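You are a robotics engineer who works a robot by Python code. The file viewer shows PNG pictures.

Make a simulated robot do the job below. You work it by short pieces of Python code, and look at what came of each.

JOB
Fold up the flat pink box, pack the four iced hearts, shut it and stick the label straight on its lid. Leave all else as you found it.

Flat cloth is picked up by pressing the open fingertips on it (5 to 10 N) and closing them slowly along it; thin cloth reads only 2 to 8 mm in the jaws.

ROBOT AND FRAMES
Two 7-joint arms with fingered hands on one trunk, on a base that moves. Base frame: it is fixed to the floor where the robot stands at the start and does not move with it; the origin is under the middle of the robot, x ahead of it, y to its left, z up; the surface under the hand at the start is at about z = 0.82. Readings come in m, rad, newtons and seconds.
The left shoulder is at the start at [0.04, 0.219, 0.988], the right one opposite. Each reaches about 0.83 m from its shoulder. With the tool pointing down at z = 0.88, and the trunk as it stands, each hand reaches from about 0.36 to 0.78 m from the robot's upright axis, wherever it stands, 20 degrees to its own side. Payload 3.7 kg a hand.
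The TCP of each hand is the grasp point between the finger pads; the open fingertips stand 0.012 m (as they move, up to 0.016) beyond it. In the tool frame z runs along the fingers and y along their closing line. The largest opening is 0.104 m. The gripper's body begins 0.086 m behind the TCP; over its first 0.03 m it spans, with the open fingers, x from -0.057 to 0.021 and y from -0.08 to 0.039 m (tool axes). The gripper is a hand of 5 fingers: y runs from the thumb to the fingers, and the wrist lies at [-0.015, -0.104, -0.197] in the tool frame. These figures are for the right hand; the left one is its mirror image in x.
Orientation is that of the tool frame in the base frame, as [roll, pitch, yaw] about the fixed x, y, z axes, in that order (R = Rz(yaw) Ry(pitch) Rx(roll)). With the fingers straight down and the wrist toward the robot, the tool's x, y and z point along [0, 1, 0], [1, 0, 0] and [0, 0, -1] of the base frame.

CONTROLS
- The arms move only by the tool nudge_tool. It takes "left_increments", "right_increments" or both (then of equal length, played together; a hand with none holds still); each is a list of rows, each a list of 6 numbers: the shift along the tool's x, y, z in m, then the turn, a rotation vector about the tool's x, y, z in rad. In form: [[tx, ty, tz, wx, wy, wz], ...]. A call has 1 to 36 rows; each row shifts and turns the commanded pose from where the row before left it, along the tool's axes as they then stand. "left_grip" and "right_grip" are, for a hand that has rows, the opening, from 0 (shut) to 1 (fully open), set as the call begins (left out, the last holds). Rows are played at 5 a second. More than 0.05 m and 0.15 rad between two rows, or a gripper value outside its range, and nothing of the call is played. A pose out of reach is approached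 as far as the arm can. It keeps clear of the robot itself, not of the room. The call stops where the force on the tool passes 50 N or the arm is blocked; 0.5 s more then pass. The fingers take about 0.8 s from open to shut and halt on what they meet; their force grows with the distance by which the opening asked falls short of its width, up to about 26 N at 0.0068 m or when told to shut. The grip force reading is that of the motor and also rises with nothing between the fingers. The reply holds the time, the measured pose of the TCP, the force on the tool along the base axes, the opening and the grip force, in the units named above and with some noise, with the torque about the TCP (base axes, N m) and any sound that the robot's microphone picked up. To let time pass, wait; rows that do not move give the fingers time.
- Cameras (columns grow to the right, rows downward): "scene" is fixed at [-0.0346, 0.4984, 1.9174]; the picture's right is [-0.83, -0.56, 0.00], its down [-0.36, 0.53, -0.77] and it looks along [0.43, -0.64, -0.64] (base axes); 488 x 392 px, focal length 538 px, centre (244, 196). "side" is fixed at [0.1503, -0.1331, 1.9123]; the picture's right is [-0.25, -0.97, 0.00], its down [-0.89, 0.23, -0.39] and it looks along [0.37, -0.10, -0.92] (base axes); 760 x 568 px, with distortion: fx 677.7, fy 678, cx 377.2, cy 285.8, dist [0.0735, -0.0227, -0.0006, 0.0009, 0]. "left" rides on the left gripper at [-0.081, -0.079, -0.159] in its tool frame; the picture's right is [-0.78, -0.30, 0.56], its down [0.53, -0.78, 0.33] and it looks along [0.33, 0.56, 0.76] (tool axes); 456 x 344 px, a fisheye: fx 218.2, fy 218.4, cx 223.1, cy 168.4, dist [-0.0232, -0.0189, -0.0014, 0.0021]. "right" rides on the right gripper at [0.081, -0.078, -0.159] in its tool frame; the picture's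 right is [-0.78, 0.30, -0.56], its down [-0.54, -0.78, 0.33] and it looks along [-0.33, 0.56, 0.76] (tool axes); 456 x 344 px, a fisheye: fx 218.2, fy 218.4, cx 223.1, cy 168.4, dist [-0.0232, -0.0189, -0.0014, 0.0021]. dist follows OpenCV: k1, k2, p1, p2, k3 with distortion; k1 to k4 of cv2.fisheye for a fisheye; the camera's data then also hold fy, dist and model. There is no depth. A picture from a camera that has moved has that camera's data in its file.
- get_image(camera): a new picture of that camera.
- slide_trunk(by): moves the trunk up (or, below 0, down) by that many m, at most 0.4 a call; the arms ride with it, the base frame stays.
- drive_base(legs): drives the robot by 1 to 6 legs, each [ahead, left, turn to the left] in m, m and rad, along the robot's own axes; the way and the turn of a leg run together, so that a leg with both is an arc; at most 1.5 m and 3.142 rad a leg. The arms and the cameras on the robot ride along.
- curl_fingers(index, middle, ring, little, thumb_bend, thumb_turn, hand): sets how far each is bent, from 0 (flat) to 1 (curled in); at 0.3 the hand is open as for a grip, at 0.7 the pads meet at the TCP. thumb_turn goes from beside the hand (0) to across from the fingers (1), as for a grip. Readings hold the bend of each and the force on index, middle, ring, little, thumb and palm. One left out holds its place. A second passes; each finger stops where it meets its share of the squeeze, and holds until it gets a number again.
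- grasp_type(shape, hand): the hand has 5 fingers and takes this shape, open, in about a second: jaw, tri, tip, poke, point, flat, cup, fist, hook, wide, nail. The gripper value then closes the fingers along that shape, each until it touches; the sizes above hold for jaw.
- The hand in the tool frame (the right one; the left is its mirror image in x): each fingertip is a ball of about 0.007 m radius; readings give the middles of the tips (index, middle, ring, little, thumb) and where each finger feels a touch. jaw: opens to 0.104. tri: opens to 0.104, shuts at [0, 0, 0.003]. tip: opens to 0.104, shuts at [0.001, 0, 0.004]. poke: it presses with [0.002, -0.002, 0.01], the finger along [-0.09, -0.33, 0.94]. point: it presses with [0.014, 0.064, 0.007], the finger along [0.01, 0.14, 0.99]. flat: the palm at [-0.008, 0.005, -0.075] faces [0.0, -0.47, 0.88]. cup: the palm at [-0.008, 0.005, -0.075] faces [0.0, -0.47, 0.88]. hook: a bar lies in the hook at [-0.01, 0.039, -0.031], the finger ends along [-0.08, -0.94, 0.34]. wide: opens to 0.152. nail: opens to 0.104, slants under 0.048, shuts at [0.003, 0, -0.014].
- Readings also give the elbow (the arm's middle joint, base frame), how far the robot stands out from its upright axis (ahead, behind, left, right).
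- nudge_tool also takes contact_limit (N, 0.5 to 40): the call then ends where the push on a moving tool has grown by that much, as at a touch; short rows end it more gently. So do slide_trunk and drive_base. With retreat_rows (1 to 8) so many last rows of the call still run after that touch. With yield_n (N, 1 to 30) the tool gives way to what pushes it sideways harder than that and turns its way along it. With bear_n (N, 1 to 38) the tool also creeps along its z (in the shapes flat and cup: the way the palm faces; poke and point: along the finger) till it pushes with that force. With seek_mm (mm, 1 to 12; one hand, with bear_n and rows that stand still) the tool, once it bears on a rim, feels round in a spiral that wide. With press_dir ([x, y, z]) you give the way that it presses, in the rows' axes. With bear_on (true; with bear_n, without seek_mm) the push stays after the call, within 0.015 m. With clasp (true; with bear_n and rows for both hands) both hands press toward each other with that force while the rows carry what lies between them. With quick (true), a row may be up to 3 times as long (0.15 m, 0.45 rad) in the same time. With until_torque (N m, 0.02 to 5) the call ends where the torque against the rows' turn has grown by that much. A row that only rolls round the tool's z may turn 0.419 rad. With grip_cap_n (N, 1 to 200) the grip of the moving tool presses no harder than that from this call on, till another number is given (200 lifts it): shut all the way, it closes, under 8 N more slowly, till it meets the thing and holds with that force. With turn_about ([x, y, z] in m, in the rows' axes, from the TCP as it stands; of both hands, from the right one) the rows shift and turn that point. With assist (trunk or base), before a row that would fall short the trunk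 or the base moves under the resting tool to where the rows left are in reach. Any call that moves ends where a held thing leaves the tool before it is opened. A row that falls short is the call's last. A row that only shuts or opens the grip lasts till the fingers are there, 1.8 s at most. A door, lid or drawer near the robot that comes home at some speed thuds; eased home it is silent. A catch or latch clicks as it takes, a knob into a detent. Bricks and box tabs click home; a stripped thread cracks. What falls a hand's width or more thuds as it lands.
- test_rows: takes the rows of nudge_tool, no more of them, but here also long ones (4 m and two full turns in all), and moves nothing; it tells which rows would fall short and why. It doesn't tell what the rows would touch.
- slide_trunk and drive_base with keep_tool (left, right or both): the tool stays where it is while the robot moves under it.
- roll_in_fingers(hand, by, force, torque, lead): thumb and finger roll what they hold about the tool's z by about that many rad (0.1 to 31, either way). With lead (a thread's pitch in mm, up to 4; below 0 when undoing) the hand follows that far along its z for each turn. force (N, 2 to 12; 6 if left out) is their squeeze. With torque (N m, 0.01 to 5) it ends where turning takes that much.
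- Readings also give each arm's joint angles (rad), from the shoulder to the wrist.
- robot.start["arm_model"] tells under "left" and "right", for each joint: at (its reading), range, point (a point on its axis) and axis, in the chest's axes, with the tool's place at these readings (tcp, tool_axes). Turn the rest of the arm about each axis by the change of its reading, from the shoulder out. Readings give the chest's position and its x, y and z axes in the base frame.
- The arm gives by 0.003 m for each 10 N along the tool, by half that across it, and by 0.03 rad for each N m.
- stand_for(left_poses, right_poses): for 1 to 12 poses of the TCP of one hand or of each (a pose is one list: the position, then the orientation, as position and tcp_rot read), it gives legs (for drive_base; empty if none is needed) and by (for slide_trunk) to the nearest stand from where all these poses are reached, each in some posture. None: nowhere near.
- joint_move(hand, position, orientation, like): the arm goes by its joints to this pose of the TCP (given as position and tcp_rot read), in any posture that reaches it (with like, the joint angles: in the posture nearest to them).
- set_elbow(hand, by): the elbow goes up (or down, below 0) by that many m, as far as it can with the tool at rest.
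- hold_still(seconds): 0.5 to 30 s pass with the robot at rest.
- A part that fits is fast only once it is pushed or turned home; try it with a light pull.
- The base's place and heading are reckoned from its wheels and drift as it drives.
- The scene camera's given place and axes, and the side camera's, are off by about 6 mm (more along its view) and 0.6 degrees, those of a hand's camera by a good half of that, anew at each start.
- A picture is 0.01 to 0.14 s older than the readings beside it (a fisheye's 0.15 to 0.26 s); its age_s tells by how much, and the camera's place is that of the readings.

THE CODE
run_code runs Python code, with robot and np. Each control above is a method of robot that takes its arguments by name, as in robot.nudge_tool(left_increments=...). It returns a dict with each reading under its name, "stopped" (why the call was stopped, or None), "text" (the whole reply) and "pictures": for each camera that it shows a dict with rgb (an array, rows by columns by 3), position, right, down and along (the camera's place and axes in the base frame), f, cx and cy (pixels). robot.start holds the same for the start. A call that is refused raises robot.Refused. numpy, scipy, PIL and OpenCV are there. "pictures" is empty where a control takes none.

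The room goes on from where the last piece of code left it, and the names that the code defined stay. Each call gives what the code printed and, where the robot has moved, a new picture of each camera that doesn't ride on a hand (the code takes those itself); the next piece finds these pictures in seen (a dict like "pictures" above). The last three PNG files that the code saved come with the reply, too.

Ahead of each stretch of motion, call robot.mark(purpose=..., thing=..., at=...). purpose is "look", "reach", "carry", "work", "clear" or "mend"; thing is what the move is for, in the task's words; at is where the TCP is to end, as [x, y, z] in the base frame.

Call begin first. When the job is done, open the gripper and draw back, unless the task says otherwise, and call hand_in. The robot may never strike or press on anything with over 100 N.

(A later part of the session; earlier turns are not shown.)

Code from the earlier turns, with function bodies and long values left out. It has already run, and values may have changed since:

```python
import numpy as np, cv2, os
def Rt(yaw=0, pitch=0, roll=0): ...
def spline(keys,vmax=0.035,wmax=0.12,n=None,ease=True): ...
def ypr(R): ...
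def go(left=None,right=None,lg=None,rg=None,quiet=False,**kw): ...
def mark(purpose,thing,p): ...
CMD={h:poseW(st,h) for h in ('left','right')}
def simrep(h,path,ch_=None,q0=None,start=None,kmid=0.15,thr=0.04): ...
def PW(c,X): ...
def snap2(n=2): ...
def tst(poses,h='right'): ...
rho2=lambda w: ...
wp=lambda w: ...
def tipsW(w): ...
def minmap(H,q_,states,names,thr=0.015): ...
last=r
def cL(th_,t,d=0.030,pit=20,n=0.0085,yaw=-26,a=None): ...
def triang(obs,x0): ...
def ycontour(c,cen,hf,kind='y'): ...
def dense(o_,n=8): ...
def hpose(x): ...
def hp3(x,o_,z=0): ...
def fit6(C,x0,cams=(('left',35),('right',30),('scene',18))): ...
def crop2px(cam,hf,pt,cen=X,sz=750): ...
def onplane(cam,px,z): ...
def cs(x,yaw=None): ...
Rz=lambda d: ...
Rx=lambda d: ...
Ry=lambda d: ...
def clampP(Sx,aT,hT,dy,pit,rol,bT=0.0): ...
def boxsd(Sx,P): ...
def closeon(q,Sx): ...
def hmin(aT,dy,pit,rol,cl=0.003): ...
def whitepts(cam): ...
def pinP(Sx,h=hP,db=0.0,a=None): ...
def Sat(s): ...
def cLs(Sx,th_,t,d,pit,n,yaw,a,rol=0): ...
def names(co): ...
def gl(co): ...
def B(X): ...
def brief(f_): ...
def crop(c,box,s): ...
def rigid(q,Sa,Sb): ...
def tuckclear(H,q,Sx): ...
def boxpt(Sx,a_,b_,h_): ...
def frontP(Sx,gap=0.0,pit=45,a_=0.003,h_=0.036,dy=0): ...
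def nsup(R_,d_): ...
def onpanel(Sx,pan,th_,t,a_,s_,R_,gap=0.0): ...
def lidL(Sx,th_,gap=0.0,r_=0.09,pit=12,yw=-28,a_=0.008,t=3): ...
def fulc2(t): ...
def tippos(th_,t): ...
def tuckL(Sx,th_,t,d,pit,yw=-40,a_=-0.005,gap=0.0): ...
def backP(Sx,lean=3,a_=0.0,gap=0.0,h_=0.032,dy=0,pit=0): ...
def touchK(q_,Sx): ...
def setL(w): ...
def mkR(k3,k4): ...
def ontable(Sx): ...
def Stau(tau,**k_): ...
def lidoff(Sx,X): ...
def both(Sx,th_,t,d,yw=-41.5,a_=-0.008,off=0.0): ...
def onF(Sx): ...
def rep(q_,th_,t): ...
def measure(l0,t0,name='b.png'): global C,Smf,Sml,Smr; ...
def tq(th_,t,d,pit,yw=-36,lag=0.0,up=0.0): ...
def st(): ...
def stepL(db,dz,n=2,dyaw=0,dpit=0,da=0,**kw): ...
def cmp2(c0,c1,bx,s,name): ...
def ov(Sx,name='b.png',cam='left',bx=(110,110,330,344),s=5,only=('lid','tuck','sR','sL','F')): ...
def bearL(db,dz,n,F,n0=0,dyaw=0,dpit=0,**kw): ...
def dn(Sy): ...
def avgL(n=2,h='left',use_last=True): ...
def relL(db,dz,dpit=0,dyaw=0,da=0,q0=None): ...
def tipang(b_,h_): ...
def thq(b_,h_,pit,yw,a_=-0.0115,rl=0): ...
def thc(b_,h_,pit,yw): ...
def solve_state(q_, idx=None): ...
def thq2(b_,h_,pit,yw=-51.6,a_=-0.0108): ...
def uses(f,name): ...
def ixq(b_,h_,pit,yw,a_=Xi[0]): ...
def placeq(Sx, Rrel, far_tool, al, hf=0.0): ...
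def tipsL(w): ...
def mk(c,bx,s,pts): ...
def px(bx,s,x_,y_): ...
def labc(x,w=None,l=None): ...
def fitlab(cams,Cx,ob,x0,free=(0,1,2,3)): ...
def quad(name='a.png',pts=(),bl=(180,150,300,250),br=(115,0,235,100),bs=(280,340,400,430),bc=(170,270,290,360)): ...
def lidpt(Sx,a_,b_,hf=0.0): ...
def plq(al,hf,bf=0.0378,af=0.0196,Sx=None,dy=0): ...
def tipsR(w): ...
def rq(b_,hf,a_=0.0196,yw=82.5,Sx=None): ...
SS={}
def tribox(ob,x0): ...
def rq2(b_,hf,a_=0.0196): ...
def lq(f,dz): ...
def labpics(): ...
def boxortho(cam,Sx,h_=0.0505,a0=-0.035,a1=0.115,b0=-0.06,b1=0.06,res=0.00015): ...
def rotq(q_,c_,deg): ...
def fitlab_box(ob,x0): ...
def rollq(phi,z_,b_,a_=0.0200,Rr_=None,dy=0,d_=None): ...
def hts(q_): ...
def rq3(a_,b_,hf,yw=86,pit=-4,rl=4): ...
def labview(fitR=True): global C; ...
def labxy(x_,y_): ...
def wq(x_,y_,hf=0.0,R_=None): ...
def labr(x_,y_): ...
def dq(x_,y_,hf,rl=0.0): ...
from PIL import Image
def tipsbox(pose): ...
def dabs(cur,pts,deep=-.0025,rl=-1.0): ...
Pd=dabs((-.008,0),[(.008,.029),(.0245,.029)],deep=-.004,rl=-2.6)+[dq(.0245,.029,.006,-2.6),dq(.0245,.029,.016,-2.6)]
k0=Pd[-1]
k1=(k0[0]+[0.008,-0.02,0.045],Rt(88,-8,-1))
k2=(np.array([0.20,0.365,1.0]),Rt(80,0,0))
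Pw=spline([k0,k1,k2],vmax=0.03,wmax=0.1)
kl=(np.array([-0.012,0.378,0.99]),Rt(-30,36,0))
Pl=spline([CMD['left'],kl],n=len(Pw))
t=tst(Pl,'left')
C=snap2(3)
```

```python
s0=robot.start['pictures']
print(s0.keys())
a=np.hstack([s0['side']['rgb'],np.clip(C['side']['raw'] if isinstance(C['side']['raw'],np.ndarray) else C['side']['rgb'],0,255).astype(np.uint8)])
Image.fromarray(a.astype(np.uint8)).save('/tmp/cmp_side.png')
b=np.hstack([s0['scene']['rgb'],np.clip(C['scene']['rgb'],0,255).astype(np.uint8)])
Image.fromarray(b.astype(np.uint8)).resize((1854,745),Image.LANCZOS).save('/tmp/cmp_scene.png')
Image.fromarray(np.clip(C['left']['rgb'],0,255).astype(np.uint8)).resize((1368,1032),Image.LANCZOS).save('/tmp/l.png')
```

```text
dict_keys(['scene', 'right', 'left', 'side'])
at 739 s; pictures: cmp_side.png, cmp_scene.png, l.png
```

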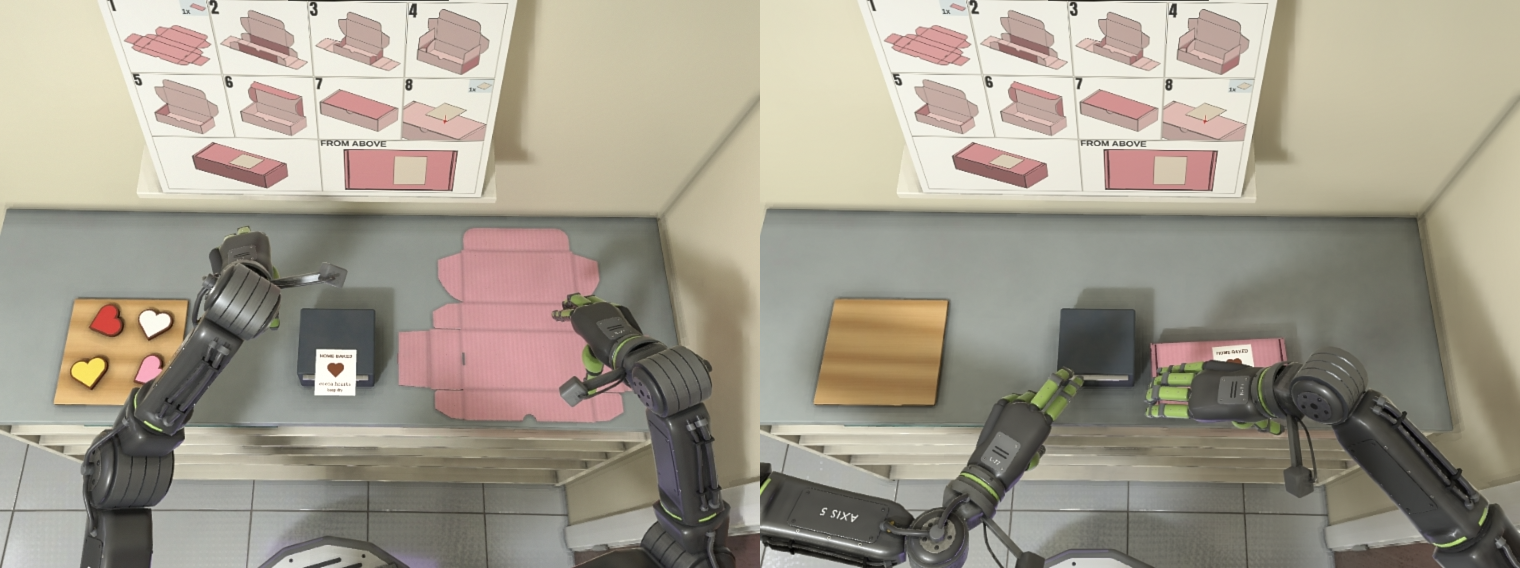

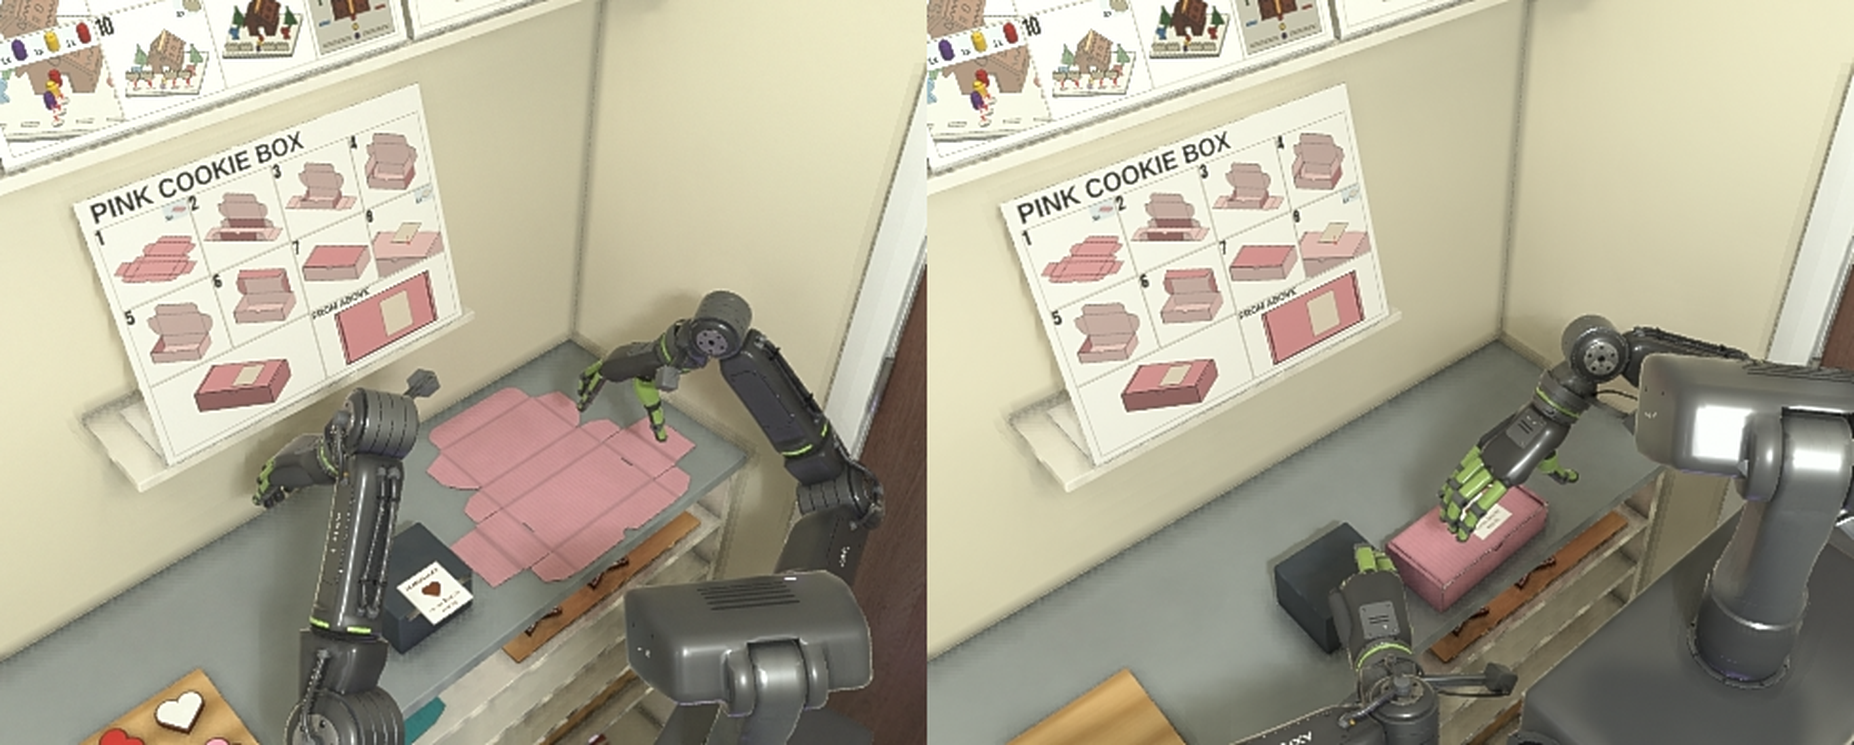

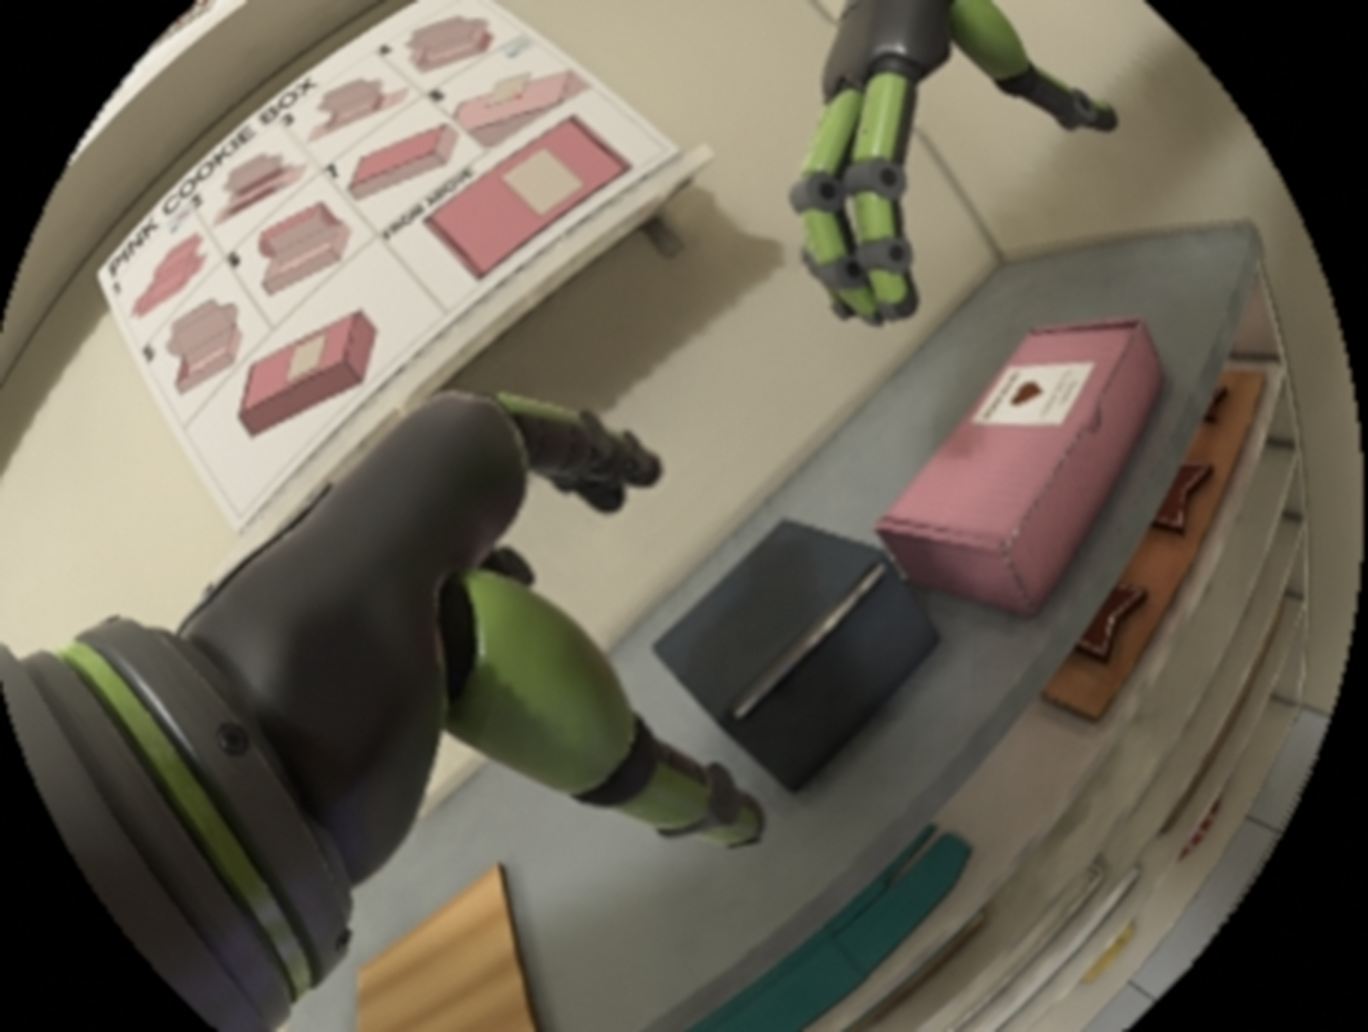

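Request:
hand_in()

```text
Handed in.
```

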